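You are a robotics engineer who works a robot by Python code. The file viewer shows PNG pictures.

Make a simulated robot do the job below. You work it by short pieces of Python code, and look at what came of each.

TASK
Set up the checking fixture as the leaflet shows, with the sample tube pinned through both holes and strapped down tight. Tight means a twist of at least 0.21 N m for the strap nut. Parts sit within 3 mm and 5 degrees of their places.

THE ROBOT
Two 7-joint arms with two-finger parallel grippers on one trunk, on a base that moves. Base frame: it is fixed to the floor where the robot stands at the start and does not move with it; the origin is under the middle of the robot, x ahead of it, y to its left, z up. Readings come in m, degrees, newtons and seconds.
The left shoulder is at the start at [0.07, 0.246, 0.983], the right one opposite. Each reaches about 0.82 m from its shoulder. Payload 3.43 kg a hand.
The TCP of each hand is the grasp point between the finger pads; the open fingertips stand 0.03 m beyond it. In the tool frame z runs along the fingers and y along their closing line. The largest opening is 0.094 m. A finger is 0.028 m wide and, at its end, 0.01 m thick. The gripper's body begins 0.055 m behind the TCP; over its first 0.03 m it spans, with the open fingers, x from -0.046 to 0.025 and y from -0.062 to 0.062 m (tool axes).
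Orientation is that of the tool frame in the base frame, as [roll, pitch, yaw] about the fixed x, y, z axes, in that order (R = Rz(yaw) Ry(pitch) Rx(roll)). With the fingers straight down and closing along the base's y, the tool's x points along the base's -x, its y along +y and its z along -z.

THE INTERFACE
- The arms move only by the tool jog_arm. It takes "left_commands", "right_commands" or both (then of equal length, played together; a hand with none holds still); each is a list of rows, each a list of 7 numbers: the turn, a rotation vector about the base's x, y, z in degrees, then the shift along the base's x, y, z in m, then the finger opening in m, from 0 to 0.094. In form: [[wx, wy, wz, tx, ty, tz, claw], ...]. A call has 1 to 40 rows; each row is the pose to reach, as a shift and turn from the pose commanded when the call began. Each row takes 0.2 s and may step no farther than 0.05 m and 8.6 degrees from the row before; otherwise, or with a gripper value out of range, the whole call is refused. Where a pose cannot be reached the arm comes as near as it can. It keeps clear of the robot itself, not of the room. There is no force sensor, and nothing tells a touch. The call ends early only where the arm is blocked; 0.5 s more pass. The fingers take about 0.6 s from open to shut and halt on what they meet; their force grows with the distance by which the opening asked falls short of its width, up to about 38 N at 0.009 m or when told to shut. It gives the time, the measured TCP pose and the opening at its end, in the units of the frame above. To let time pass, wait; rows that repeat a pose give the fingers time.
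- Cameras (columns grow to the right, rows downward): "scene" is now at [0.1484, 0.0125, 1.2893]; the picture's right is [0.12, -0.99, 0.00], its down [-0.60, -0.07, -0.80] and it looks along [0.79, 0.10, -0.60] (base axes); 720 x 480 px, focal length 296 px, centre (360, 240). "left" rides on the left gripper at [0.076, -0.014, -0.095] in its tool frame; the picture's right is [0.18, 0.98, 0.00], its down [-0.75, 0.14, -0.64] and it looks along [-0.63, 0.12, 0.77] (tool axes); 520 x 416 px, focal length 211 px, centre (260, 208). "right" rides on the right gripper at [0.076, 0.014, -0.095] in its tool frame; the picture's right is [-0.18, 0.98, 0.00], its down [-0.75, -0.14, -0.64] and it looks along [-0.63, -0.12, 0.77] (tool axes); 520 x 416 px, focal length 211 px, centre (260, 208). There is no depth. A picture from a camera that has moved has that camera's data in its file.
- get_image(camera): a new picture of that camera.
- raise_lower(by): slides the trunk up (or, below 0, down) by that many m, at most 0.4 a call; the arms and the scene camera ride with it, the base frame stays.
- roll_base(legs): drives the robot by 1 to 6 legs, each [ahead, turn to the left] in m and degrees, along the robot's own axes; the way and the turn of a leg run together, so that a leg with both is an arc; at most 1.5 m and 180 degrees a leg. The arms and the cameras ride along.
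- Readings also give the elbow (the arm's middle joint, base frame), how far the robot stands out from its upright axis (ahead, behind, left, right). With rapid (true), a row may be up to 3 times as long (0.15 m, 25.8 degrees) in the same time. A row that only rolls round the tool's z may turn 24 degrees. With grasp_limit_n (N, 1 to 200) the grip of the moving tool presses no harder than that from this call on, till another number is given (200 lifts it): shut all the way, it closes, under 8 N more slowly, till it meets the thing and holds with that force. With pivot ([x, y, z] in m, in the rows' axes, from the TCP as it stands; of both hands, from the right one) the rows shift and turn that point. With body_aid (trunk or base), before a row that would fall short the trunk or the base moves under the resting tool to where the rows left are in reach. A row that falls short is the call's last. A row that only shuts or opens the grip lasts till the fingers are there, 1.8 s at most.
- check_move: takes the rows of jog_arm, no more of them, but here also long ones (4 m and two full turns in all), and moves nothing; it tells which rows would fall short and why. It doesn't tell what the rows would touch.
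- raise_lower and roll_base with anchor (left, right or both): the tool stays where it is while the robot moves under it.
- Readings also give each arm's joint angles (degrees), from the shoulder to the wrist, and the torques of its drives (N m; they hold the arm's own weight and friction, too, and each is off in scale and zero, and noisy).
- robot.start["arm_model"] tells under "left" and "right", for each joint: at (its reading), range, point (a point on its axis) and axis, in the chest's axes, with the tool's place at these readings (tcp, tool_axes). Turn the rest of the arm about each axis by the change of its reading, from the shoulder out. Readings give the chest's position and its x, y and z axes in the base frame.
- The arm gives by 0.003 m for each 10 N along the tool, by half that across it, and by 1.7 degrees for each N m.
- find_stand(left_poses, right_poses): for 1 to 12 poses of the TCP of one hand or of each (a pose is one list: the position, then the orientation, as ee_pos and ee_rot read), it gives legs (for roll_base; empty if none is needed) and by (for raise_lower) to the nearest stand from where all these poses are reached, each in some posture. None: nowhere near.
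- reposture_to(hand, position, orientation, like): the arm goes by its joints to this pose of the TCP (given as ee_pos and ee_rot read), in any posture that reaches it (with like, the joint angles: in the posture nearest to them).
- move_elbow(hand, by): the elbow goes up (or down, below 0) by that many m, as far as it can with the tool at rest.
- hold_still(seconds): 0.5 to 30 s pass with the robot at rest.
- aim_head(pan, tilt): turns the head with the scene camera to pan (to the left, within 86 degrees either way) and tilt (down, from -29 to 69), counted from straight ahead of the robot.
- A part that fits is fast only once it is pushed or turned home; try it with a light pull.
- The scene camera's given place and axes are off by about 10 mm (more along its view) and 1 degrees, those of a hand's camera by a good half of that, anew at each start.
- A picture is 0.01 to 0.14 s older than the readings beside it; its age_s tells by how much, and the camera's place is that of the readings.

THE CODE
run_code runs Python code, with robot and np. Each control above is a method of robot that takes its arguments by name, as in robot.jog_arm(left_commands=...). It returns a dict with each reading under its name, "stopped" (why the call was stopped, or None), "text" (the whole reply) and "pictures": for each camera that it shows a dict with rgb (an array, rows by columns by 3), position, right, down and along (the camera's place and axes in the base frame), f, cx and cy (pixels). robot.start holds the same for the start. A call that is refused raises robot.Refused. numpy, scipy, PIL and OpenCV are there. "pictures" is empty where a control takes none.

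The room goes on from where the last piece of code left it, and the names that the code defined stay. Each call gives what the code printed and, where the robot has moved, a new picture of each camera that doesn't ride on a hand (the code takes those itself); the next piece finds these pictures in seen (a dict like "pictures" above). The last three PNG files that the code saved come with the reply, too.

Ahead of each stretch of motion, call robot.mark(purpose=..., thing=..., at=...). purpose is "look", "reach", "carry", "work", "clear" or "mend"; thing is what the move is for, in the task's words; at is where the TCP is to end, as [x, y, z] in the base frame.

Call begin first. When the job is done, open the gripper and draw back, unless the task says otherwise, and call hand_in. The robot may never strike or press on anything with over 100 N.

Request:
begin()

```text
The code runs in /workdir/runs/start0.
clock: 0.0
left_ee_pos: [0.389, 0.4559, 1.1199]
left_ee_rot: [-179.9, 0.0, -180.0]
left_grip_width: 0.094
left_joint angles: [169.6, -6.9, -44.9, 84.3, 49.7, -113.8, -5.9]
left_joint torques: [7.3, -3.61, -2.34, -6.0, -0.02, -0.05, 0.04]
left_elbow: [0.1419, 0.2327, 1.2638]
right_ee_pos: [0.3579, 0.0344, 1.1882]
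right_ee_rot: [179.9, 0.0, 180.0]
right_grip_width: 0.0937
right_joint angles: [152.4, 3.1, 76.9, 63.1, 94.6, 142.6, -171.8]
right_joint torques: [10.86, 6.16, 3.67, -6.45, 0.05, 0.01, -0.1]
right_elbow: [0.2122, -0.2335, 1.2361]
trunk travel left (down, up): [-0.563, 0.277]
robot x, y, heading: [-0.0034, 0.0026, -0.4]
stands out: [0.442, 0.272, 0.518, 0.309]
chest position: [0.0006, -0.0007, 0.9843]
chest axes: [[1.0, 0.0, -0.0001], [0.0, 1.0, -0.0001], [0.0001, 0.0001, 1.0]]
head pan, tilt: [7.2, 36.9]
at 0 s; pictures: scene
```

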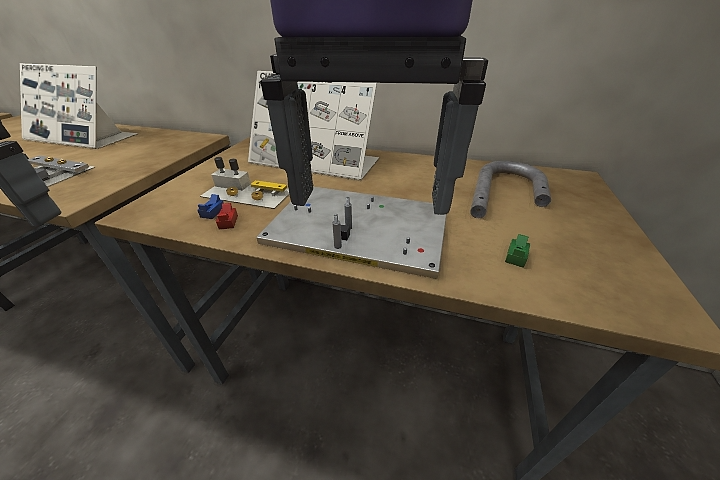

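```python
import numpy as np, cv2
from PIL import Image
print(robot.start.keys())
print(robot.start['arm_model'])
def save(p,name,scale=1,box=None):
    im=Image.fromarray(p['rgb'].astype(np.uint8))
    if box: im=im.crop(box)
    if scale!=1: im=im.resize((int(im.width*scale),int(im.height*scale)),Image.BICUBIC)
    im.save(name)
P={}
for c in ['scene','left','right']:
    r=robot.get_image(camera=c)
    p=r['pictures'][c];P[c]=p
    print(c,{k:v for k,v in p.items() if k!='rgb'})
save(P['scene'],'s.png',3,(180,50,580,300))
save(P['left'],'l.png',2)
save(P['right'],'r.png',2)
```

```text
dict_keys(['stopped', 'text', 'clock', 'left_ee_pos', 'left_ee_rot', 'left_grip_width', 'left_joint angles', 'left_joint torques', 'left_elbow', 'right_ee_pos', 'right_ee_rot', 'right_grip_width', 'right_joint angles', 'right_joint torques', 'right_elbow', 'trunk travel left (down, up)', 'robot x, y, heading', 'stands out', 'chest position', 'chest axes', 'head pan, tilt', 'pictures', 'arm_model'])
{'left': {'at': [169.6, -6.93, -44.91, 84.34, 49.73, -113.76, -5.91], 'range': [[-66.0, 170.0], [-23.0, 147.0], [-147.0, 147.0], [2.0, 144.0], [-164.0, 164.0], [-164.0, 164.0], [-172.0, 172.0]], 'point': [[0.0699, 0.1769, 0.0001], [0.0699, 0.2462, 0.0001], [0.0855, 0.2357, 0.0849], [0.1429, 0.232, 0.2815], [0.2238, 0.2997, 0.3161], [0.389, 0.4556, 0.328], [0.389, 0.4557, 0.273]], 'axis': [[0.0, -1.0, -0.0001], [-0.9836, 0.0, 0.1804], [-0.1791, 0.1207, -0.9764], [-0.679, 0.703, 0.2115], [-0.7262, -0.6855, -0.0526], [0.0882, -0.8614, 0.5002], [-0.0008, -0.0001, 1.0]], 'slides': [False, False, False, False, False, False, False], 'tcp': [0.3891, 0.4557, 0.138], 'tool_axes': [[-1.0, 0.0006, -0.0008], [0.0006, 1.0, 0.0001], [0.0008, 0.0001, -1.0]]}, 'right': {'at': [152.4, 3.05, 76.91, 63.13, 94.55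, 142.65, -171.82], 'range': [[-66.0, 170.0], [-23.0, 147.0], [-147.0, 147.0], [2.0, 144.0], [-164.0, 164.0], [-164.0, 164.0], [-172.0, 172.0]], 'point': [[0.0699, -0.1772, 0.0001], [0.0699, -0.2464, 0.0], [0.1101, -0.251, 0.0769], [0.2105, -0.233, 0.2545], [0.2635, -0.1572, 0.3159], [0.3567, 0.0347, 0.395], [0.3567, 0.0348, 0.34]], 'axis': [[0.0, -1.0, -0.0001], [0.8863, 0.0001, -0.4631], [0.4625, -0.0533, 0.885], [-0.8577, 0.2261, 0.4618], [0.4095, 0.8436, 0.3475], [-0.1226, 0.8579, -0.4989], [0.0007, 0.0016, -1.0]], 'slides': [False, False, False, False, False, False, False], 'tcp': [0.3568, 0.035, 0.205], 'tool_axes': [[-1.0, 0.0004, -0.0007], [0.0004, 1.0, 0.0016], [0.0007, 0.0016, -1.0]]}}
scene {'position': array([0.1484, 0.0125, 1.2893]), 'right': array([ 1.245e-01, -9.922e-01,  1.000e-04]), 'down': array([-0.5961, -0.0749, -0.7994]), 'along': array([ 0.7932,  0.0995, -0.6007]), 'f': 295.5, 'cx': 360.0, 'cy': 240.0, 'age_s': 0.033}
left {'position': array([0.313 , 0.4401, 1.2147]), 'right': array([-0.1841,  0.9829, -0.    ]), 'down': array([0.7525, 0.1409, 0.6434]), 'along': array([ 0.6323,  0.1184, -0.7656]), 'f': 210.8, 'cx': 260.0, 'cy': 208.0, 'age_s': 0.034}
right {'position': array([0.2804, 0.0482, 1.2823]), 'right': array([0.185 , 0.9827, 0.0022]), 'down': array([ 0.7534, -0.1432,  0.6419]), 'along': array([ 0.6311, -0.1171, -0.7668]), 'f': 210.8, 'cx': 260.0, 'cy': 208.0, 'age_s': 0.034}
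at 0 s; pictures: s.png, l.png, r.png
```

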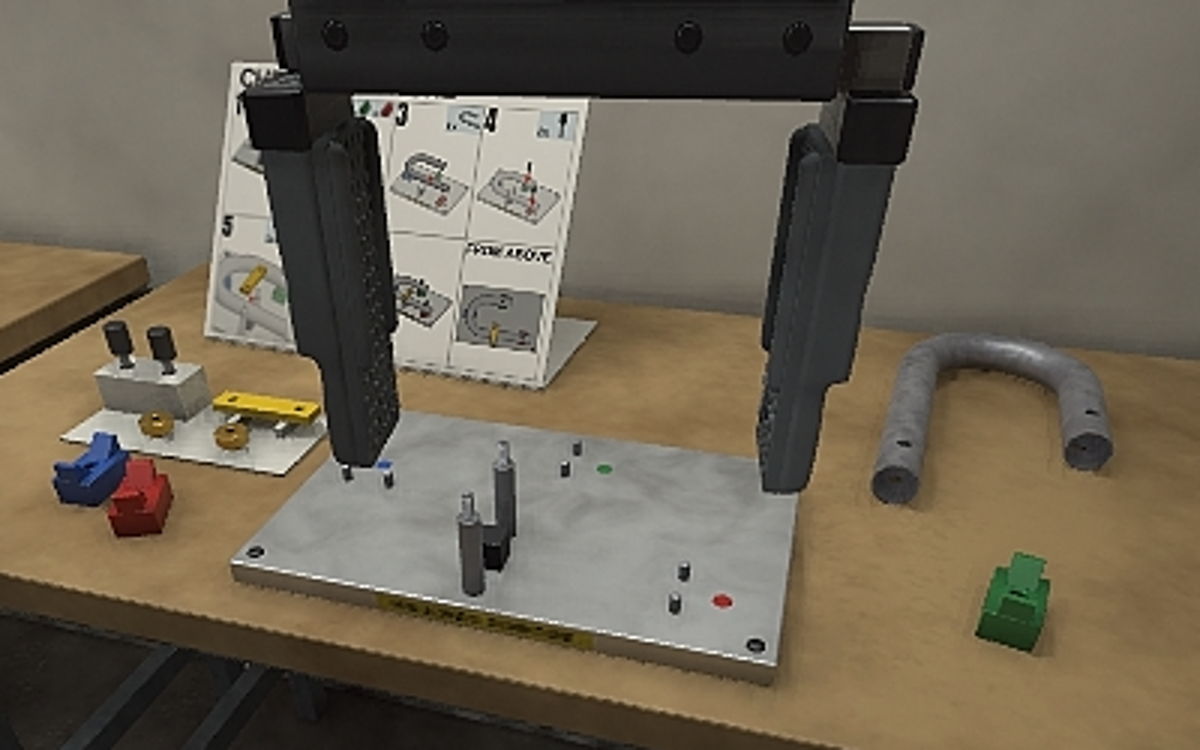

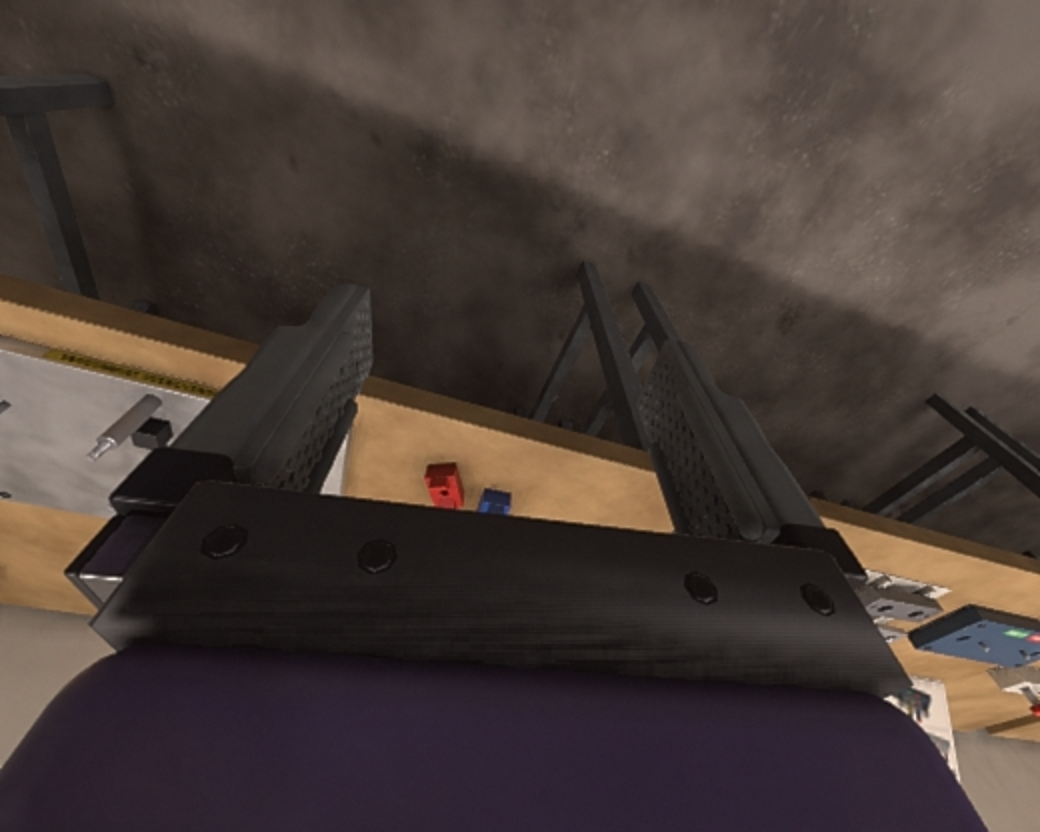

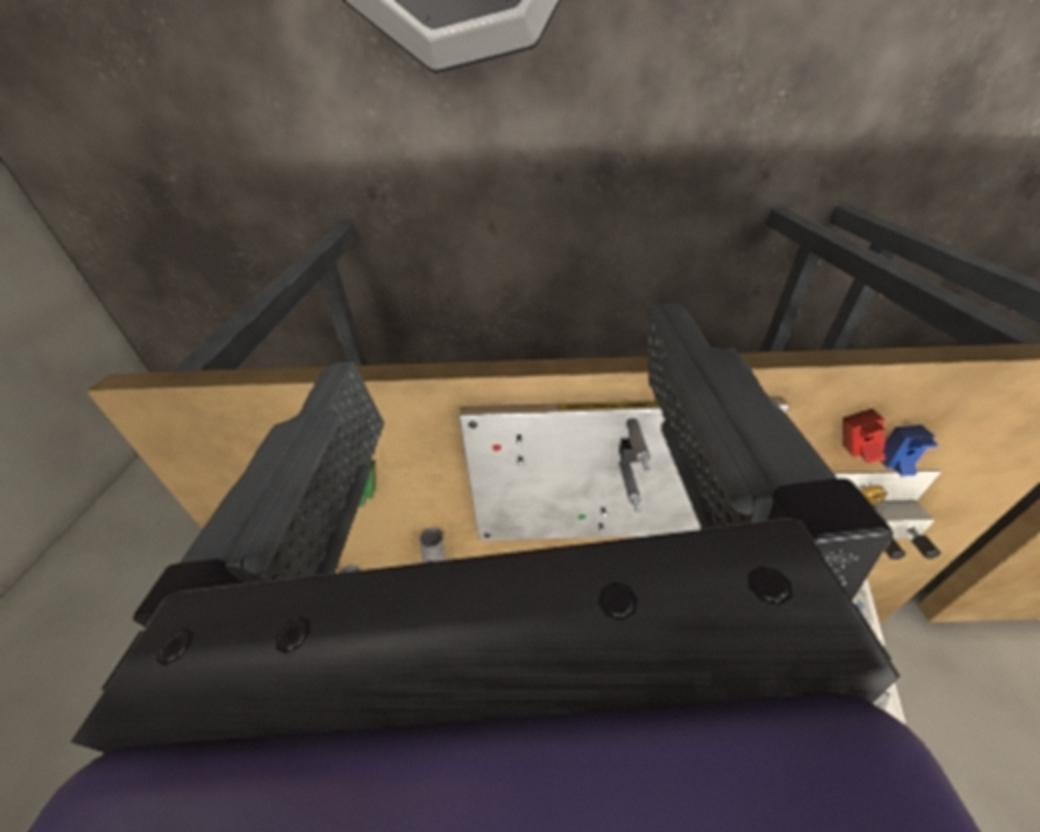

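```python
from scipy.spatial.transform import Rotation as Rot
np.set_printoptions(precision=4,suppress=True,linewidth=150)
def ray(p,u,v):
    d=p['along']+p['right']*(u-p['cx'])/p['f']+p['down']*(v-p['cy'])/p['f']
    return np.array(p['position']),d/np.linalg.norm(d)
def onz(p,u,v,z):
    o,d=ray(p,u,v); return o+d*(z-o[2])/d[2]
def proj(p,X):
    d=np.array(X)-p['position']; z=d@p['along']
    return np.stack([p['cx']+p['f']*(d@p['right'])/z,p['cy']+p['f']*(d@p['down'])/z],-1)
def tri(obs):
    A=np.zeros((3,3));b=np.zeros(3)
    for p,u,v in obs:
        o,d=ray(p,u,v);M=np.eye(3)-np.outer(d,d);A+=M;b+=M@o
    X=np.linalg.solve(A,b)
    return X,[np.round(proj(p,X)-[u,v],1) for p,u,v in obs]
S,L,R=P['scene'],P['left'],P['right']
print('red dot',tri([(S,420.7,250.3),(R,248.3,223.7)]))
print('green dot',tri([(S,381.3,206.3),(R,291,258.3)]))
print('corner screw',tri([(S,432,265.3),(R,236.3,212.3)]))
print('red blk',tri([(S,227,213),(R,433,216),(L,222,243)]))
print('stud',tri([(S,336,214.5),(R,323.5,233.5),(L,45.5,229)]))
print(robot.start['text'])
```

```text
red dot (array([ 0.6448, -0.0519,  0.8968]), [array([-1.1,  0.5]), array([-0.8,  0.6])])
green dot (array([0.7789, 0.0416, 0.9189]), [array([-1.1,  0.4]), array([-0.9,  0.5])])
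corner screw (array([ 0.6065, -0.0737,  0.891 ]), [array([-1.1,  0.5]), array([-0.8,  0.6])])
red blk (array([0.7203, 0.4191, 0.8886]), [array([-0.6,  6.5]), array([2. , 2.1]), array([-1.9,  4.2])])
stud (array([0.6414, 0.1238, 0.9653]), [array([-0.3,  4.1]), array([0.6, 0.8]), array([-2.3,  3.6])])
clock: 0.0
left_ee_pos: [0.389, 0.4559, 1.1199]
left_ee_rot: [-179.9, 0.0, -180.0]
left_grip_width: 0.094
left_joint angles: [169.6, -6.9, -44.9, 84.3, 49.7, -113.8, -5.9]
left_joint torques: [7.3, -3.61, -2.34, -6.0, -0.02, -0.05, 0.04]
left_elbow: [0.1419, 0.2327, 1.2638]
right_ee_pos: [0.3579, 0.0344, 1.1882]
right_ee_rot: [179.9, 0.0, 180.0]
right_grip_width: 0.0937
right_joint angles: [152.4, 3.1, 76.9, 63.1, 94.6, 142.6, -171.8]
right_joint torques: [10.86, 6.16, 3.67, -6.45, 0.05, 0.01, -0.1]
right_elbow: [0.2122, -0.2335, 1.2361]
trunk travel left (down, up): [-0.563, 0.277]
robot x, y, heading: [-0.0034, 0.0026, -0.4]
stands out: [0.442, 0.272, 0.518, 0.309]
chest position: [0.0006, -0.0007, 0.9843]
chest axes: [[1.0, 0.0, -0.0001], [0.0, 1.0, -0.0001], [0.0001, 0.0001, 1.0]]
head pan, tilt: [7.2, 36.9]
at 0 s; pictures: none, as the robot has not moved
```

```python
for z in [0.85,0.87]:
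  print(z)
  for n,(u,v) in dict(tabFL=(96,224),tabFR=(719,351),tabBR=(596,171),plFL=(258,243),plFR=(439,278),plBR=(447,207),green=(516,264),red=(226,228),blue=(207,218),tubeL=(478,216),tubeR=(543,206),tubeB=(510,170),leafL=(248,162),leafR=(361,179),pins=(228,189),nut1=(232,195),nut2=(257,199),strap=(268,190)).items():
    print(n,onz(S,u,v,z+0.0))
print(tri([(S,96,224),(L,330,235)]))
save(S,'s.png',6,(180,130,340,240))
save(S,'s2.png',6,(240,60,400,190))
```

```text
0.85
tabFL [0.7112 0.7926 0.85  ]
tabFR [ 0.4998 -0.5405  0.85  ]
tabBR [ 1.2434 -0.7043  0.85  ]
plFL [0.6853 0.3309 0.85  ]
plFR [ 0.6166 -0.097   0.85  ]
plBR [ 0.9184 -0.1458  0.85  ]
green [ 0.6834 -0.2716  0.85  ]
red [0.7366 0.4396 0.85  ]
blue [0.7759 0.5148 0.85  ]
tubeL [ 0.8793 -0.2258  0.85  ]
tubeR [ 0.9593 -0.4248  0.85  ]
tubeB [ 1.214  -0.4002  0.85  ]
leafL [1.1667 0.5708 0.85  ]
leafR [1.0727 0.125  0.85  ]
pins [0.9462 0.54   0.85  ]
nut1 [0.9096 0.5084 0.85  ]
nut2 [0.895  0.4212 0.85  ]
strap [0.9556 0.4099 0.85  ]
0.87
tabFL [0.6856 0.7571 0.87  ]
tabFR [ 0.4838 -0.5153  0.87  ]
tabBR [ 1.1935 -0.6716  0.87  ]
plFL [0.6609 0.3164 0.87  ]
plFR [ 0.5953 -0.092   0.87  ]
plBR [ 0.8834 -0.1386  0.87  ]
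green [ 0.659  -0.2586  0.87  ]
red [0.7099 0.4201 0.87  ]
blue [0.7473 0.4919 0.87  ]
tubeL [ 0.846 -0.215  0.87 ]
tubeR [ 0.9223 -0.4049  0.87  ]
tubeB [ 1.1655 -0.3814  0.87  ]
leafL [1.1203 0.5454 0.87  ]
leafR [1.0306 0.1199 0.87  ]
pins [0.9099 0.5159 0.87  ]
nut1 [0.875  0.4858 0.87  ]
nut2 [0.8611 0.4026 0.87  ]
strap [0.9189 0.3918 0.87  ]
(array([0.5868, 0.6263, 0.9413]), [array([-1.2,  2.1]), array([-0.9,  2.4])])
at 0 s; pictures: s.png, s2.png
```

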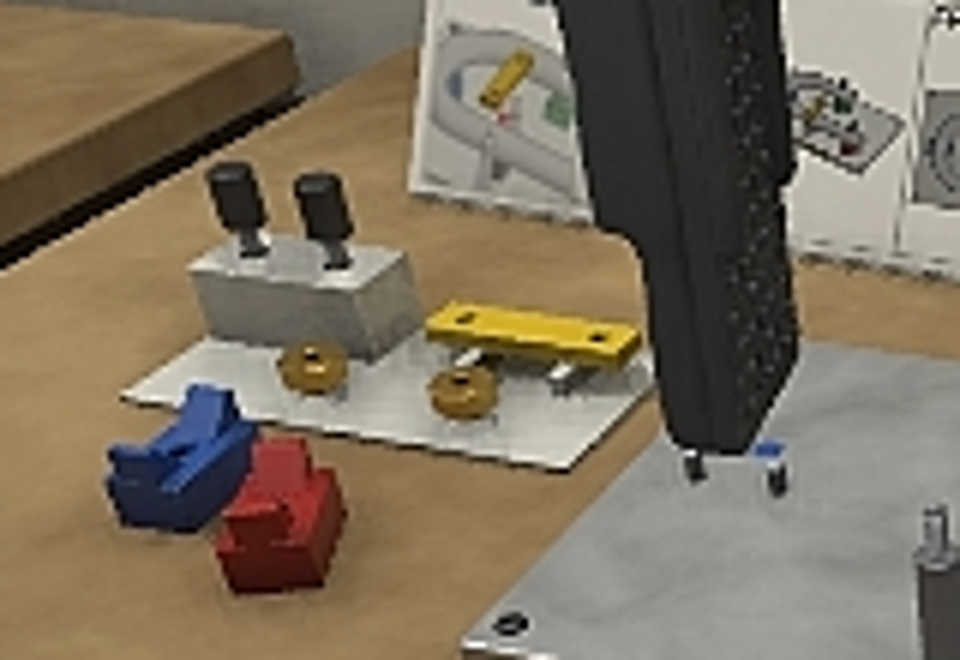

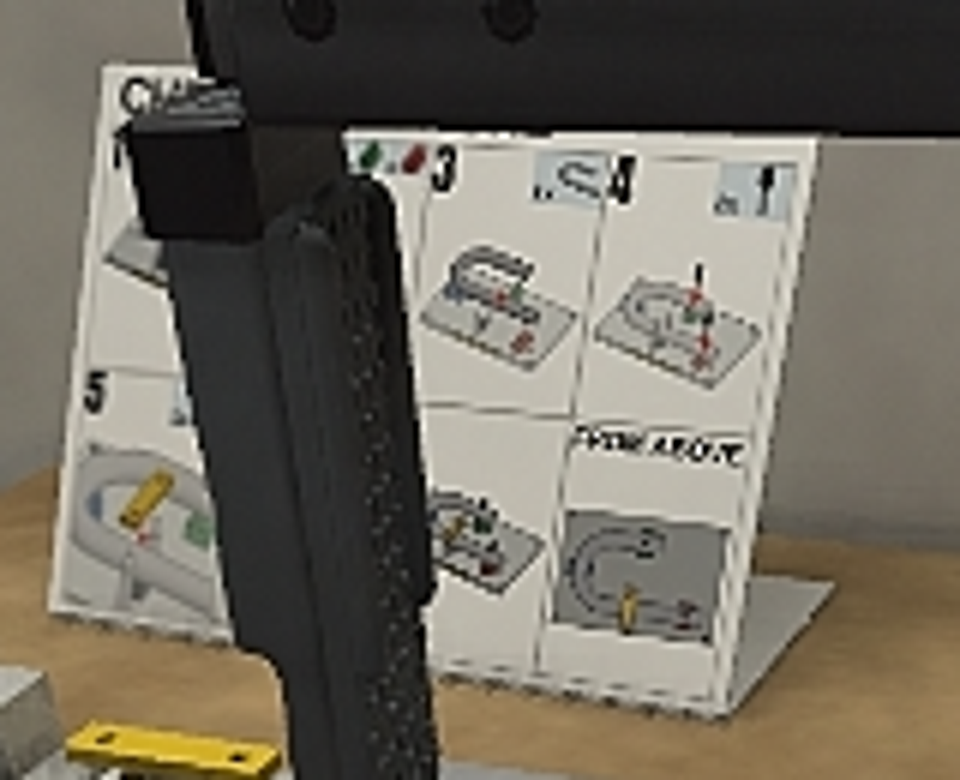

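```python
from scipy.optimize import least_squares
AM=robot.start['arm_model']
def fk(h,q,full=False):
    m=AM[h];Rm=np.eye(3);t=np.zeros(3);pts=[]
    for i in range(7):
        a=np.array(m['axis'][i]);a=a/np.linalg.norm(a);p=np.array(m['point'][i])
        pts.append(Rm@p+t)
        Ri=Rot.from_rotvec(a*np.radians(q[i]-m['at'][i])).as_matrix()
        t=Rm@(p-Ri@p)+t;Rm=Rm@Ri
    T=Rm@np.array(m['tool_axes']).T
    if full: return Rm@np.array(m['tcp'])+t,T,np.array(pts)
    return Rm@np.array(m['tcp'])+t,T
def ik(h,pos,Rt,q0,w=1e-4):
    rg=np.array(AM[h]['range']);q0=np.clip(np.array(q0,float),rg[:,0]+.1,rg[:,1]-.1)
    def f(q):
        p,T=fk(h,q)
        return np.r_[(p-pos),0.2*Rot.from_matrix(T@Rt.T).as_rotvec(),w*np.radians(q-q0)*10]
    s=least_squares(f,q0,bounds=(rg[:,0],rg[:,1]))
    return s.x,np.linalg.norm(f(s.x)[:6])
def Rdown(yaw): return Rot.from_euler('xyz',[180,0,yaw],degrees=True).as_matrix()
for h in ['left','right']:
    p,T,pts=fk(h,AM[h]['at'],True); print(np.linalg.norm(np.diff(pts,axis=0),axis=1))
for z in [0.0,0.1,0.2,0.3]:print(onz(R,219,34,z),onz(R,268,23,z))
for dz in [-0.08,-0.18,-0.28]:
  for h,s in [('left',1),('right',-1)]:
    for xy in [(0.3,0.35*s),(0.55,0.4*s),(0.35,0),(0.55,0),(0.35,-0.2*s),(0.65,0.3*s)]:
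        q,e=ik(h,np.array([*xy,dz]),Rdown(180),AM[h]['at'])
        print(dz,h,xy,q.round(0),round(e,4),fk(h,q,True)[2][3])
```

```text
[0.0693 0.0869 0.2048 0.111  0.2275 0.055 ]
[0.0692 0.0869 0.2048 0.111  0.2275 0.055 ]
[ 0.2539 -0.1397  0.    ] [0.2582 0.0924 0.    ]
[ 0.256 -0.125  0.1  ] [0.2599 0.089  0.1   ]
[ 0.2581 -0.1104  0.2   ] [0.2616 0.0855 0.2   ]
[ 0.2601 -0.0957  0.3   ] [0.2634 0.0821 0.3   ]
-0.08 left (0.3, 0.35) [170. -23. -37. 134.  49. -72. -34.] 0.0277 [0.1406 0.1496 0.2654]
-0.08 left (0.55, 0.4) [139.  -8. -35.  80.  53. -83. -12.] 0.0 [0.2786 0.225  0.2019]
-0.08 left (0.35, 0) [170.  -5.  42. 115.  14. -64.  62.] 0.0 [0.1414 0.2018 0.2787]
-0.08 left (0.55, 0) [143. -23.  14.  68.  34. -84.  46.] 0.0 [0.2506 0.1264 0.1943]
-0.08 left (0.35, -0.2) [140. -23.  65.  73.  -3. -85.  98.] 0.0001 [0.2431 0.1084 0.1891]
-0.08 left (0.65, 0.3) [123.  -8. -31.  49.  60. -97.  13.] 0.0 [0.3254 0.2186 0.1368]
-0.08 right (0.3, -0.35) [ 170.   88.   32.  139.   57.  135. -172.] 0.0522 [ 0.0994 -0.5351  0.0228]
-0.08 right (0.55, -0.4) [ 149.   50.   26.   95.   90.   84. -172.] 0.053 [ 0.1944 -0.4607  0.1527]
-0.08 right (0.35, 0) [ 122.   23.   81.  115.   88.   98. -123.] 0.0 [ 0.3088 -0.3316  0.1427]
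-0.08 right (0.55, 0) [ 116.    8.   70.   68.   87.  104. -158.] 0.0 [ 0.3356 -0.2583  0.1182]
-0.08 right (0.35, 0.2) [ 120.  -17.   82.   73.   92.  101. -125.] 0.0 [ 0.3027 -0.1317  0.1317]
-0.08 right (0.65, -0.3) [ 125.   35.   49.   72.   90.   88. -172.] 0.0513 [ 0.2863 -0.394   0.1268]
-0.18 left (0.3, 0.35) [165. -17. -29. 144.  50. -43. -47.] 0.0001 [0.1687 0.1747 0.2644]
-0.18 left (0.55, 0.4) [130.  -7. -34.  84.  54. -68. -20.] 0.0 [0.3085 0.2261 0.1655]
-0.18 left (0.35, 0) [168. -23.  36. 118.  29. -46.  40.] 0.0 [0.1458 0.1169 0.2495]
-0.18 left (0.55, 0) [134. -23.  15.  72.  24. -68.  43.] 0.0 [0.2789 0.1259 0.163 ]
-0.18 left (0.35, -0.2) [123. -23.  65.  77. -26. -78. 105.] 0.0001 [0.2911 0.1082 0.1296]
-0.18 left (0.65, 0.3) [116. -10. -31.  54.  58. -83.   5.] 0.0 [0.34   0.2098 0.1022]
-0.18 right (0.3, -0.35) [  52.  110.  127.  144.   69.   96. -172.] 0.0002 [ 0.0192 -0.5263  0.0621]
-0.18 right (0.55, -0.4) [ 136.   51.   27.   93.   90.   75. -172.] 0.0335 [ 0.2221 -0.4641  0.119 ]
-0.18 right (0.35, 0) [ 108.   22.   76.  118.   75.   91. -114.] 0.0 [ 0.337  -0.3277  0.082 ]
-0.18 right (0.55, 0) [ 106.    9.   69.   72.   83.   93. -150.] 0.0 [ 0.3519 -0.2644  0.0697]
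-0.18 right (0.35, 0.2) [ 108.  -18.   77.   77.   84.   92. -117.] 0.0 [ 0.3249 -0.1284  0.0755]
-0.18 right (0.65, -0.3) [ 114.   34.   49.   70.   90.   81. -172.] 0.0353 [ 0.3074 -0.3918  0.0846]
-0.28 left (0.3, 0.35) [151.   8. -22. 141.  26. -11. -43.] 0.0 [0.2338 0.298  0.235 ]
-0.28 left (0.55, 0.4) [118.  -5. -32.  82.  57. -57. -27.] 0.0 [0.3383 0.2357 0.1122]
-0.28 left (0.35, 0) [146. -23.  35. 116.   0. -28.  54.] 0.0 [0.2347 0.1176 0.2026]
-0.28 left (0.55, 0) [121. -23.  14.  70.  13. -57.  43.] 0.0 [0.3114 0.1262 0.1096]
-0.28 left (0.35, -0.2) [102. -23.  65.  74. -48. -77. 112.] 0.0001 [0.3231 0.1084 0.0403]
-0.28 left (0.65, 0.3) [104.  -9. -31.  51.  58. -73.   1.] 0.0 [0.3555 0.2145 0.0466]
-0.28 right (0.3, -0.35) [ 108.  106.   53.  141.   42.   99. -172.] 0.0 [ 0.0231 -0.5316 -0.0344]
-0.28 right (0.55, -0.4) [ 119.   51.   32.   87.   90.   66. -172.] 0.0201 [ 0.252  -0.4616  0.0724]
-0.28 right (0.35, 0) [  95.   20.   71.  116.   62.   86. -109.] 0.0 [ 0.3513 -0.3191  0.0143]
-0.28 right (0.55, 0) [  95.    7.   66.   69.   79.   84. -145.] 0.0 [ 0.3604 -0.2567  0.0144]
-0.28 right (0.35, 0.2) [  95.  -20.   71.   74.   76.   85. -113.] 0.0 [ 0.3314 -0.1194  0.012 ]
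-0.28 right (0.65, -0.3) [ 101.   32.   51.   64.   90.   73. -172.] 0.0264 [ 0.3257 -0.3812  0.0325]
at 0 s; pictures: none, as the robot has not moved
```

```python
rng=np.random.default_rng(0)
def allik(h,pos,Rt,n=40):
    rg=np.array(AM[h]['range']);out=[]
    for i in range(n):
        q,e=ik(h,pos,Rt,rng.uniform(rg[:,0],rg[:,1]),w=1e-5)
        if e<1e-3: out.append(q)
    return out
for q in sorted(allik('right',np.array([0.39,-0.33,0.0]),Rdown(180)),key=lambda q:q[5]):
    print(q.round(0),fk('right',q,True)[2][3])
for q in [[169.6,-6.9,44.9,84.3,-49.7,113.8,5.9],[169.6,-6.9,44.9,84.3,49.7,113.8,5.9],[169.6,-6.9,44.9,84.3,49.7,-113.8,5.9]]:
    p,T=fk('right',q);print(p,Rot.from_matrix(T).as_euler('xyz',degrees=True))
```

```text
[  97.   75.  116.  116.    2. -164.  120.] [ 0.1675 -0.5195  0.0246]
[  97.   75.  116.  116.    2. -164.  120.] [ 0.1675 -0.5195  0.0246]
[  97.   75.  116.  116.    2. -164.  120.] [ 0.1675 -0.5195  0.0246]
[  97.   75.  116.  116.    2. -164.  120.] [ 0.1675 -0.5195  0.0246]
[ 101.   76.  112.  116.   -1. -161.  117.] [ 0.1648 -0.52    0.0289]
[ 103.   76.  109.  116.   -2. -159.  115.] [ 0.1632 -0.5203  0.0314]
[ 130.   76.   80.  116.  -10. -145.  101.] [ 0.1475 -0.5209  0.0577]
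[ -47.  104. -104.  116.  -11. -143.  100.] [ 0.1452 -0.5208  0.0616]
[ 134.   76.   75.  116.  -11. -143.   99.] [ 0.1449 -0.5207  0.0621]
[ 135.   76.   74.  116.  -11. -143.   99.] [ 0.144  -0.5206  0.0636]
[ 162.   72.   45.  116.  -15. -130.   87.] [ 0.1248 -0.5147  0.0985]
[ -16.  109. -138.  116.  -16. -129.   85.] [ 0.1228 -0.5137  0.1025]
[ -15.  109. -139.  116.  -16. -128.   85.] [ 0.1215 -0.513   0.1051]
[ 170.   68.   35.  116.  -16. -124.   81.] [ 0.1154 -0.509   0.117 ]
[ 170.   68.   35.  116.  -16. -124.   81.] [ 0.1154 -0.509   0.117 ]
[ 170.   68.   35.  116.  -16. -124.   81.] [ 0.1154 -0.509   0.117 ]
[ 170.   68.   35.  116.  -16. -124.   81.] [ 0.1154 -0.509   0.117 ]
[160.  72.  47. 116.  69. 131. 172.] [ 0.1269 -0.5156  0.0948]
[158.  73.  48. 116.  68. 132. 172.] [ 0.128  -0.5161  0.0927]
[-66. 104. -83. 116.  46. 152. 161.] [ 0.1564 -0.5211  0.0427]
[ 97.  75. 116. 116.  33. 164. 152.] [ 0.1675 -0.5195  0.0246]
[ 97.  75. 116. 116.  33. 164. 152.] [ 0.1675 -0.5195  0.0246]
[0.3631 0.0783 0.455 ] [-4.5935  9.1858 89.3797]
[ 0.5066 -0.092   0.2702] [ 89.224  -36.9267  43.0635]
[0.3221 0.0598 0.0869] [ 162.5056   -0.3961 -103.2509]
at 0 s; pictures: none, as the robot has not moved
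```

```python
from scipy.spatial.transform import Slerp
def Rof(e): return Rot.from_euler('xyz',e,degrees=True).as_matrix()
for i in range(2):
  for c in ['left','right']:
    r=robot.get_image(camera=c);p=r['pictures'][c]
    Rt=Rof(r[c+'_ee_rot']);print(r[c+'_ee_pos'],r[c+'_ee_rot'],Rt.T@(p['position']-r[c+'_ee_pos']),Rt.T@p['along'],Rt.T@p['right'])
print(r['text'])
CMD={h:dict(p=np.array(robot.start[h+'_ee_pos'],float),R=Rdown(180),g=0.094) for h in ['left','right']}
LAST=[robot.start]
def path(h,wps,v=0.04,w=7.5,blend=True,minrows=1):
    """wps: list of (pos,R,grip); None keeps the last. returns absolute poses"""
    c=CMD[h];K=[(c['p'],c['R'],c['g'])]
    for wp in wps:
        p,Rr,g=wp[:3]
        K.append((K[-1][0] if p is None else np.array(p,float),K[-1][1] if Rr is None else Rr,K[-1][2] if g is None else g))
    T=[0]
    for i,(a,b) in enumerate(zip(K[:-1],K[1:])):
        vv=wps[i][3] if len(wps[i])>3 else v
        T.append(T[-1]+max(np.linalg.norm(b[0]-a[0])/vv,np.degrees(Rot.from_matrix(b[1]@a[1].T).magnitude())/w,abs(b[2]-a[2])/0.035,1e-3))
    T=np.array(T);n=max(int(np.ceil(T[-1]-1e-6)),minrows)
    sl=Slerp(T,Rot.from_matrix([k[1] for k in K]));Ps=np.array([k[0] for k in K]);G=[k[2] for k in K]
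    out=[]
    for t in np.linspace(0,T[-1],n+1)[1:]:
        t=min(t,T[-1])
        out.append((np.array([np.interp(t,T,Ps[:,j]) for j in range(3)]),sl(t).as_matrix(),float(np.interp(t,T,G))))
    return out
def rows(h,poses):
    c=CMD[h]
    return [[*np.degrees(Rot.from_matrix(Rr@c['R'].T).as_rotvec()).tolist(),*(p-c['p']).tolist(),float(np.clip(g,0,0.094))] for p,Rr,g in poses]
def show(r,hs=('left','right')):
    print('t',r['clock'],'stopped',r['stopped'])
    for h in hs:
        print(h,r[h+'_ee_pos'],r[h+'_ee_rot'],'g',r[h+'_grip_width'],'err',np.round((np.array(r[h+'_ee_pos'])-CMD[h]['p'])*1000,1),np.round(np.degrees(Rot.from_matrix(Rof(r[h+'_ee_rot'])@CMD[h]['R'].T).as_rotvec()),1),'\n  q',r[h+'_joint angles'],'tq',r[h+'_joint torques'])
def play(left=None,right=None,quiet=False,**kw):
    D={h:list(x) for h,x in [('left',left),('right',right)] if x}
    n=max(len(x) for x in D.values())
    for x in D.values(): x+= [x[-1]]*(n-len(x))
    for i in range(0,n,40):
        r=robot.jog_arm(**{h+'_commands':rows(h,x[i:i+40]) for h,x in D.items()},**kw)
        for h,x in D.items():
            p,Rr,g=x[i:i+40][-1];CMD[h]=dict(p=p.copy(),R=Rr.copy(),g=g)
        LAST[0]=r
        if r['stopped']:
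            print('STOPPED',r['text']);break
    if not quiet: show(r,D.keys())
    return r
def chk(left=None,right=None):
    D={h:list(x) for h,x in [('left',left),('right',right)] if x}
    n=max(len(x) for x in D.values())
    for x in D.values(): x+= [x[-1]]*(n-len(x))
    print(n,'rows:',robot.check_move(**{h+'_commands':rows(h,x[:40]) for h,x in D.items()})['text'])
pr=path('right',[((0.38,-0.16,1.16),Rdown(95),None),((0.36,-0.36,1.12),Rdown(10),None)])
chk(right=pr)
def legs_end(legs):
    x=y=th=0
    for s,a in legs:
        a=np.radians(a)
        for i in range(100):
            x+=s/100*np.cos(th+a/200);y+=s/100*np.sin(th+a/200);th+=a/100
    return x,y,np.degrees(th)
print(legs_end([[0.165,23],[0.165,-32]]))
```

```text
Traceback (most recent call last):
  File "code6", line 7, in <module>
    Rt=Rof(r[c+'_ee_rot']);print(r[c+'_ee_pos'],r[c+'_ee_rot'],Rt.T@(p['position']-r[c+'_ee_pos']),Rt.T@p['along'],Rt.T@p['right'])
           ~^^^^^^^^^^^^^
KeyError: 'left_ee_rot'
at 0 s; pictures: none, as the robot has not moved
```

```python
for i in range(2):
  for c in ['left','right']:
    r=robot.get_image(camera=c);p=r['pictures'][c];s=robot.start
    Rt=Rof(s[c+'_ee_rot']);print(p['position'],Rt.T@(p['position']-s[c+'_ee_pos']),Rt.T@p['along'],Rt.T@p['right'])
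print(r['text'],r.keys())
CMD={h:dict(p=np.array(robot.start[h+'_ee_pos'],float),R=Rdown(180),g=0.094) for h in ['left','right']}
LAST=[robot.start]
def path(h,wps,v=0.04,w=7.5,minrows=1,start=None):
    """wps: list of (pos,R,grip[,v]); None keeps the last. returns absolute poses"""
    c=CMD[h];K=[(c['p'],c['R'],c['g']) if start is None else start]
    for wp in wps:
        p,Rr,g=wp[:3]
        K.append((K[-1][0] if p is None else np.array(p,float),K[-1][1] if Rr is None else Rr,K[-1][2] if g is None else g))
    T=[0]
    for i,(a,b) in enumerate(zip(K[:-1],K[1:])):
        vv=wps[i][3] if len(wps[i])>3 else v
        T.append(T[-1]+max(np.linalg.norm(b[0]-a[0])/vv,np.degrees(Rot.from_matrix(b[1]@a[1].T).magnitude())/w,abs(b[2]-a[2])/0.035,1e-3))
    T=np.array(T);n=max(int(np.ceil(T[-1]-1e-6)),minrows)
    sl=Slerp(T,Rot.from_matrix([k[1] for k in K]));Ps=np.array([k[0] for k in K]);G=[k[2] for k in K]
    out=[]
    for t in np.linspace(0,T[-1],n+1)[1:]:
        t=min(t,T[-1])
        out.append((np.array([np.interp(t,T,Ps[:,j]) for j in range(3)]),sl(t).as_matrix(),float(np.interp(t,T,G))))
    return out
def rows(h,poses):
    c=CMD[h]
    return [[*np.degrees(Rot.from_matrix(Rr@c['R'].T).as_rotvec()).tolist(),*(p-c['p']).tolist(),float(np.clip(g,0,0.094))] for p,Rr,g in poses]
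def show(r,hs=('left','right')):
    print('t',r['clock'],'stopped',r['stopped'],'chest',r['chest position'])
    for h in hs:
        print(h,r[h+'_ee_pos'],r[h+'_ee_rot'],'g',r[h+'_grip_width'],'err',np.round((np.array(r[h+'_ee_pos'])-CMD[h]['p'])*1000,1),np.round(np.degrees(Rot.from_matrix(Rof(r[h+'_ee_rot'])@CMD[h]['R'].T).as_rotvec()),1),'\n  q',r[h+'_joint angles'],'tq',r[h+'_joint torques'])
def play(left=None,right=None,quiet=False,**kw):
    D={h:list(x) for h,x in [('left',left),('right',right)] if x}
    n=max(len(x) for x in D.values())
    for x in D.values(): x+= [x[-1]]*(n-len(x))
    for i in range(0,n,40):
        r=robot.jog_arm(**{h+'_commands':rows(h,x[i:i+40]) for h,x in D.items()},**kw)
        for h,x in D.items():
            p,Rr,g=x[i:i+40][-1];CMD[h]=dict(p=p.copy(),R=Rr.copy(),g=g)
        LAST[0]=r
        if r['stopped']:
            print('STOPPED',r['text']);break
    if not quiet: show(r,D.keys())
    return r
def chk(left=None,right=None):
    D={h:list(x) for h,x in [('left',left),('right',right)] if x}
    n=max(len(x) for x in D.values())
    for x in D.values(): x+= [x[-1]]*(n-len(x))
    print(n,'rows:',robot.check_move(**{h+'_commands':rows(h,x[:40]) for h,x in D.items()})['text'])
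pr=path('right',[((0.38,-0.16,1.16),Rdown(95),None),((0.36,-0.36,1.12),Rdown(10),None)])
chk(right=pr)
def legs_end(legs):
    x=y=th=0
    for s,a in legs:
        a=np.radians(a)
        for i in range(100):
            x+=s/100*np.cos(th+a/200);y+=s/100*np.sin(th+a/200);th+=a/100
    return x,y,np.degrees(th)
print(legs_end([[0.165,23],[0.165,-32]]))
```

```text
[0.313  0.4401 1.2147] [ 0.076  -0.016  -0.0948] [-0.6323  0.1197  0.7654] [ 0.1841  0.9829 -0.0017]
[0.2804 0.0482 1.2823] [ 0.0775  0.014  -0.0941] [-0.6311 -0.1184  0.7666] [-0.185   0.9827 -0.0005]
[0.313  0.4401 1.2147] [ 0.076  -0.016  -0.0948] [-0.6323  0.1197  0.7654] [ 0.1841  0.9829 -0.0017]
[0.2804 0.0482 1.2823] [ 0.0775  0.014  -0.0941] [-0.6311 -0.1184  0.7666] [-0.185   0.9827 -0.0005]
taken dict_keys(['stopped', 'text', 'taken', 'pictures'])
23 rows: right hand would fall short: row 22, 23 (row 22: joint 1, 6 at its end (1 is at the shoulder); short by 0.005 m and 2.0 degrees; another posture of the arm reaches the last pose; with body_aid the robot looks for a place from which the rows are in reach)
(np.float64(0.3222543410254019), np.float64(0.05252343971135487), np.float64(-9.000000000000055))
at 0 s; pictures: scene
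```

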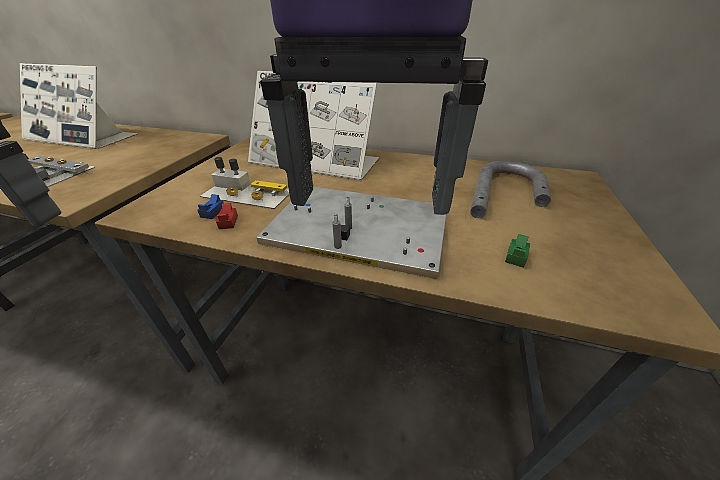

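```python
pr=path('right',[((0.39,-0.15,1.13),Rdown(95),None),((0.40,-0.34,1.06),Rdown(5),None)])
chk(right=pr)
t=robot.check_move(right_commands=rows('right',pr))['text']
if 'short' not in t:
    robot.mark(purpose='look',thing='leaflet',at=[0.40,-0.34,1.06])
    r=play(right=pr)
    S1=robot.get_image(camera='scene')['pictures']['scene']
    R1=robot.get_image(camera='right')['pictures']['right']
    print(R1['position'],R1['along'],R1['right'])
    save(S1,'s.png',6,(240,60,400,190))
```

```text
24 rows: every row is in reach
t 5.4 stopped None chest [0.0005, -0.0009, 0.9844]
right [0.3986, -0.3408, 1.0586] [-179.9, -0.2, 5.1] g 0.0937 err [-1.4 -0.8 -1.4] [ 0.1 -0.2  0.1] 
  q [163.1, 63.7, 48.9, 103.7, 68.1, 142.0, -25.6] tq [10.08, -8.64, 6.85, -4.58, -0.03, 0.04, -0.15]
[ 0.477  -0.3477  1.1538] [-0.6367  0.0625 -0.7686] [-0.098  -0.9952  0.0003]
at 5 s; pictures: scene, s.png
```

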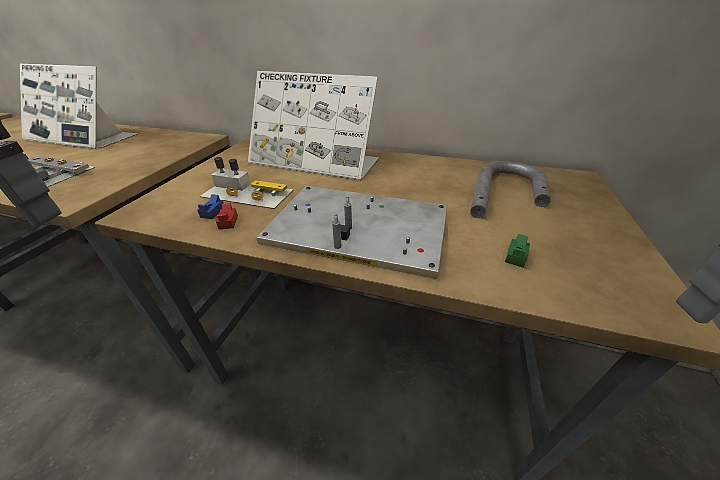

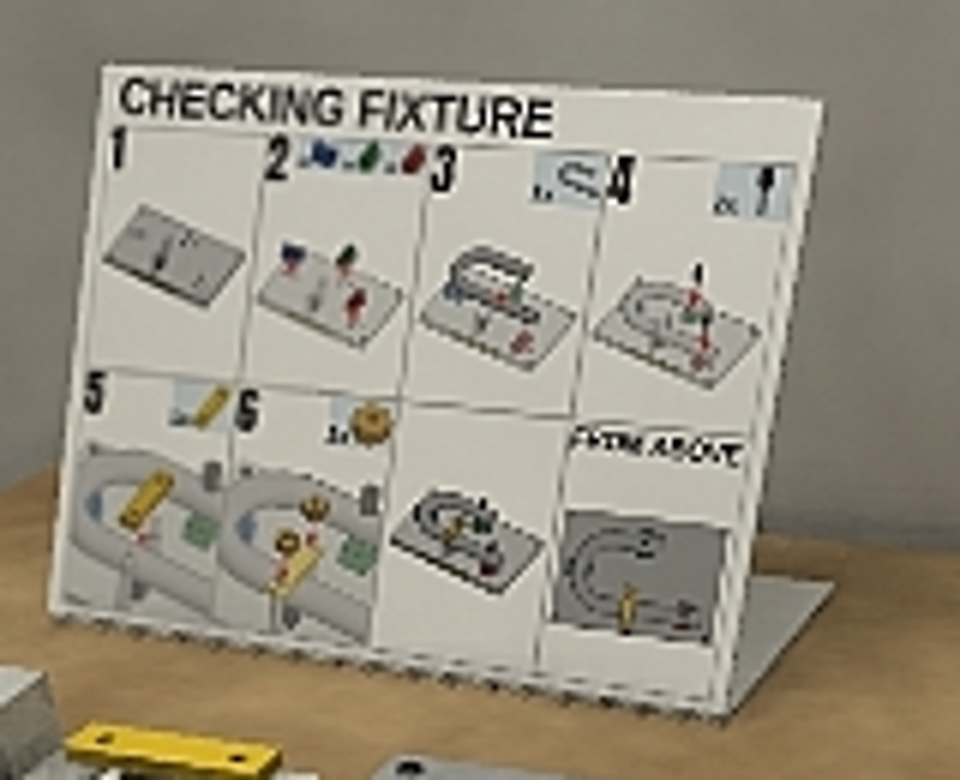

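```python
robot.mark(purpose='reach',thing='checking fixture',at=[0.78,0.44,1.12])
r=robot.roll_base(legs=[[0.165,23],[0.165,-32]])
print(r['text']);LAST[0]=r
S2=robot.get_image(camera='scene')['pictures']['scene']
L2=robot.get_image(camera='left')['pictures']['left']
R2=robot.get_image(camera='right')['pictures']['right']
save(S2,'s.png',2);save(L2,'l.png',2);save(R2,'r.png',2)
```

```text
clock: 8.9
left_ee_pos: [0.7802, 0.4428, 1.1201]
left_ee_rot: [-180.0, 0.0, 170.9]
left_grip_width: 0.094
left_joint angles: [169.6, -6.9, -44.8, 84.4, 49.7, -113.7, -5.9]
left_joint torques: [7.69, -3.2, -2.28, -5.67, -0.04, -0.09, 0.03]
left_elbow: [0.5011, 0.2621, 1.2638]
right_ee_pos: [0.6674, -0.345, 1.0601]
right_ee_rot: [180.0, 0.0, -3.7]
right_grip_width: 0.0937
right_joint angles: [163.2, 63.5, 48.8, 103.7, 68.2, 142.0, -25.8]
right_joint torques: [9.36, -8.86, 7.21, -4.59, 0.07, 0.01, -0.11]
right_elbow: [0.3785, -0.4587, 1.1198]
trunk travel left (down, up): [-0.563, 0.277]
robot x, y, heading: [0.3264, 0.05, -9.1]
stands out: [0.505, 0.272, 0.517, 0.572]
chest position: [0.3242, 0.0535, 0.983]
chest axes: [[0.9879, -0.155, -0.0008], [0.155, 0.9879, 0.0004], [0.0008, -0.0005, 1.0]]
head pan, tilt: [7.2, 36.9]
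at 9 s; pictures: scene, s.png, l.png, r.png
```

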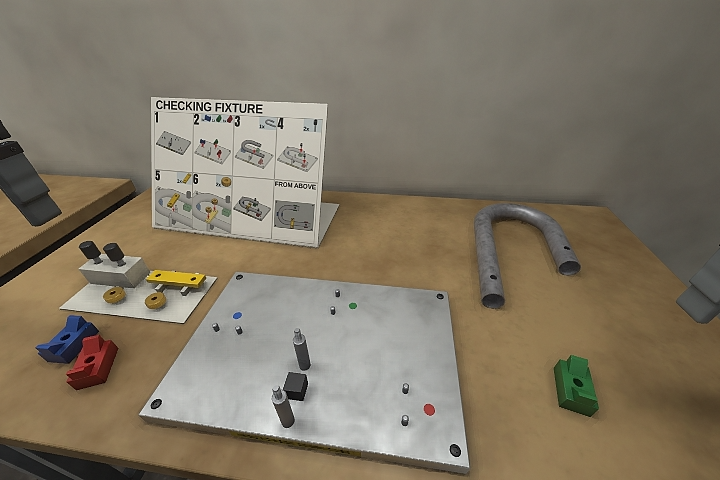

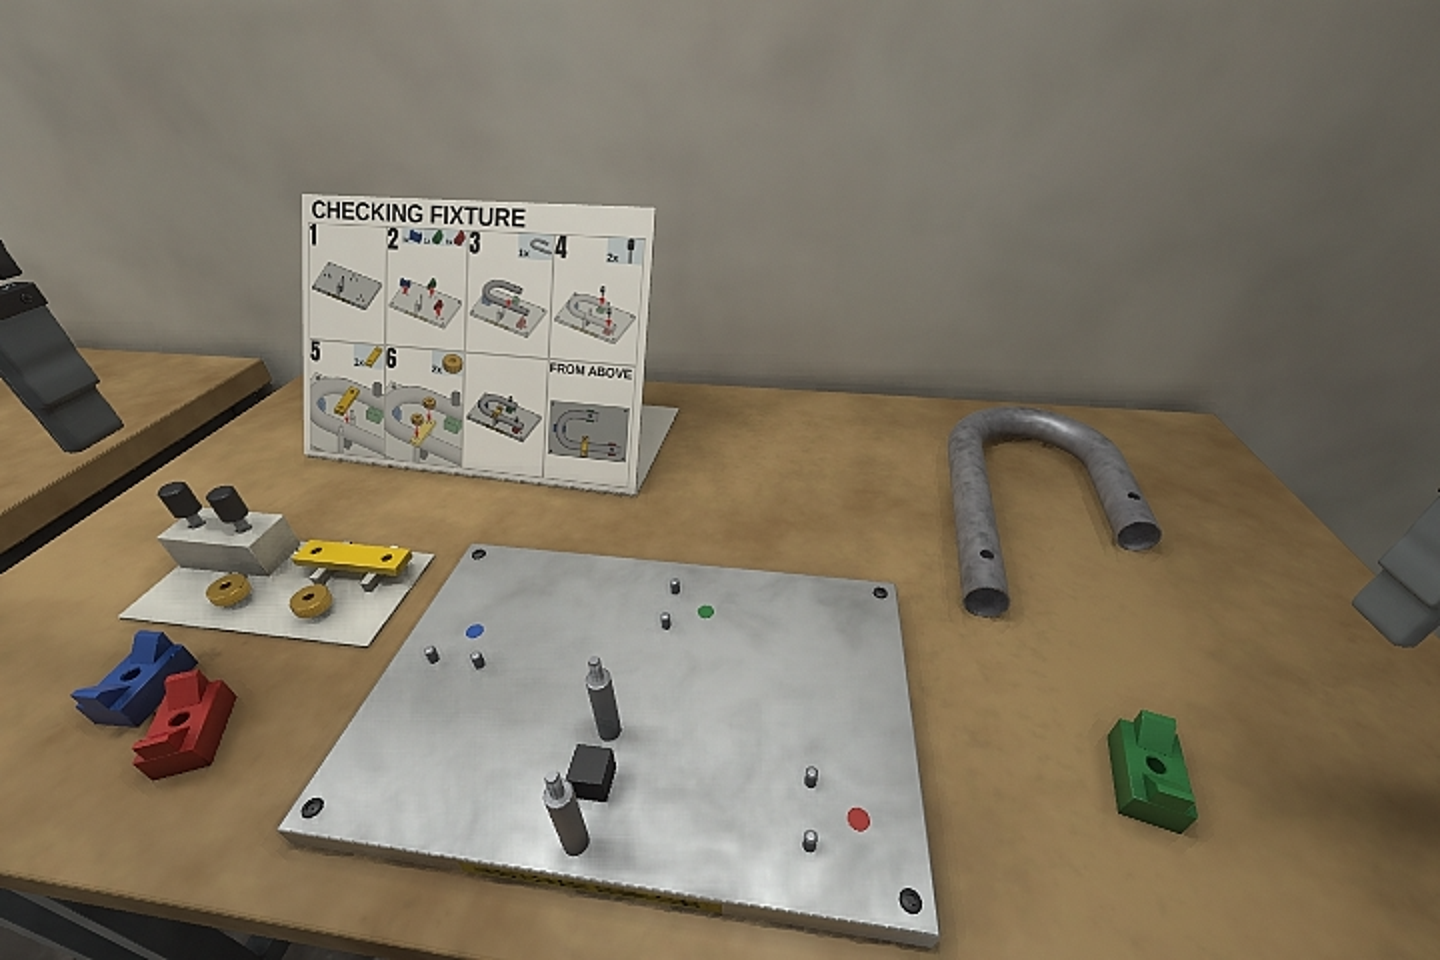

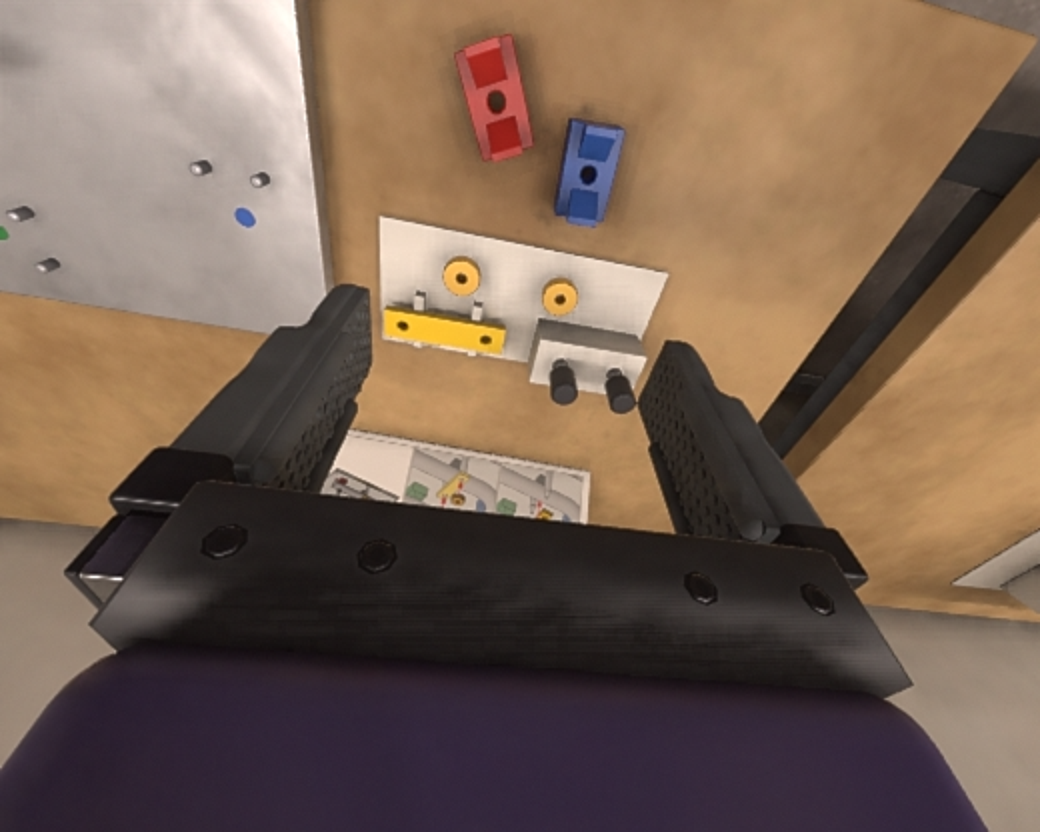

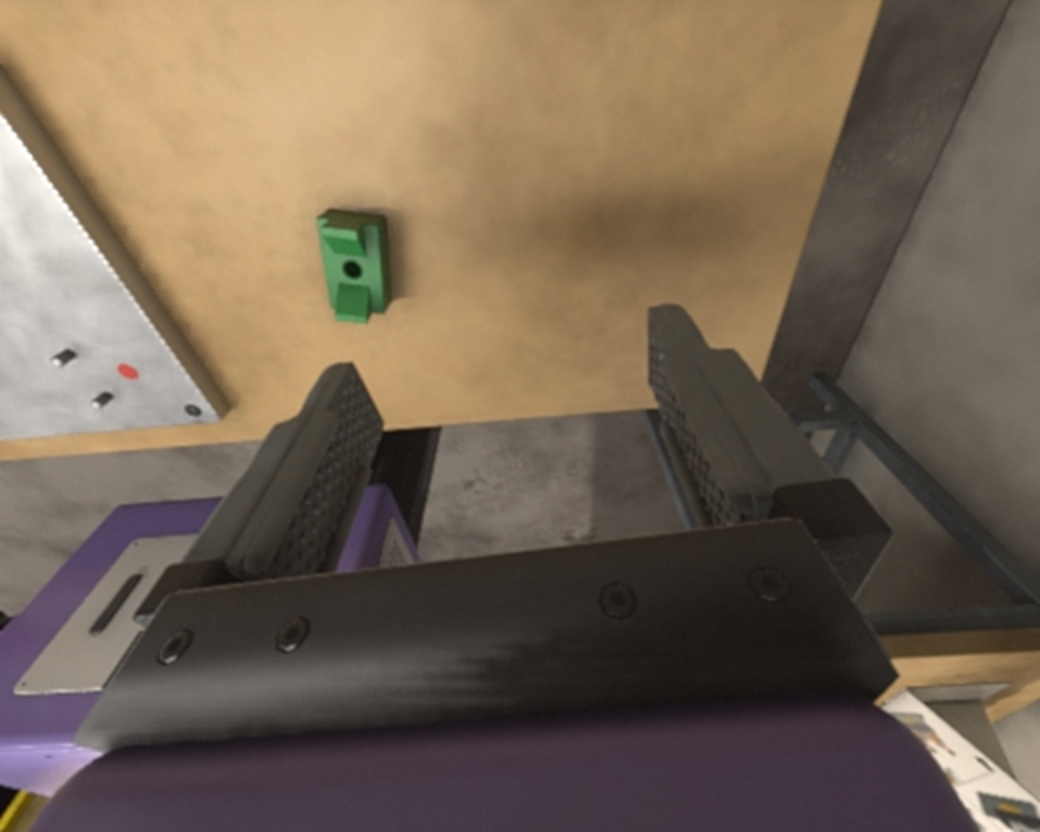

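```python
def crop(p,box,s,name,grid=0,marks=None,interp=cv2.INTER_CUBIC,gain=1.0,gamma=1.0):
    x0,y0,x1,y1=box;im=p['rgb'].astype(np.float32)
    M=np.array([[s,0,-x0*s+OFF*s-0.5],[0,s,-y0*s+OFF*s-0.5]],np.float32)
    o=cv2.warpAffine(im,M,(int((x1-x0)*s),int((y1-y0)*s)),flags=interp)
    o=np.ascontiguousarray((np.clip(o*gain/255,0,1)**gamma*255).astype(np.uint8))
    if grid:
        for x in range(int(np.ceil(x0/grid)*grid),int(x1),grid):
            cv2.line(o,(int((x-x0)*s),0),(int((x-x0)*s),8),(0,255,255),1);cv2.putText(o,str(x),(int((x-x0)*s)+2,20),0,0.4,(0,255,255),1)
        for y in range(int(np.ceil(y0/grid)*grid),int(y1),grid):
            cv2.line(o,(0,int((y-y0)*s)),(8,int((y-y0)*s)),(0,255,255),1);cv2.putText(o,str(y),(10,int((y-y0)*s)+4),0,0.4,(0,255,255),1)
    for m in marks or []:
        col=(255,0,255)
        if isinstance(m,tuple): m,col=m
        m=np.atleast_2d(m);q=((m-[x0,y0])*s-0.5)
        if len(q)==1: cv2.drawMarker(o,tuple(int(round(a)) for a in q[0]),col,cv2.MARKER_CROSS,9,1)
        else: cv2.polylines(o,[np.round(q*16).astype(np.int32)],False,col,1,cv2.LINE_AA,4)
    if name: Image.fromarray(o).save(name)
    return o
OFF=0.5  # continuous coordinates: pixel i spans i..i+1
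crop(S2,(148,108,332,184),8,'a.png',interp=cv2.INTER_LANCZOS4)
crop(S2,(148,166,332,250),8,'b.png',interp=cv2.INTER_LANCZOS4)
crop(L2,(180,10,340,215),6,'c.png',10)
```

```text
at 9 s; pictures: a.png, b.png, c.png
```

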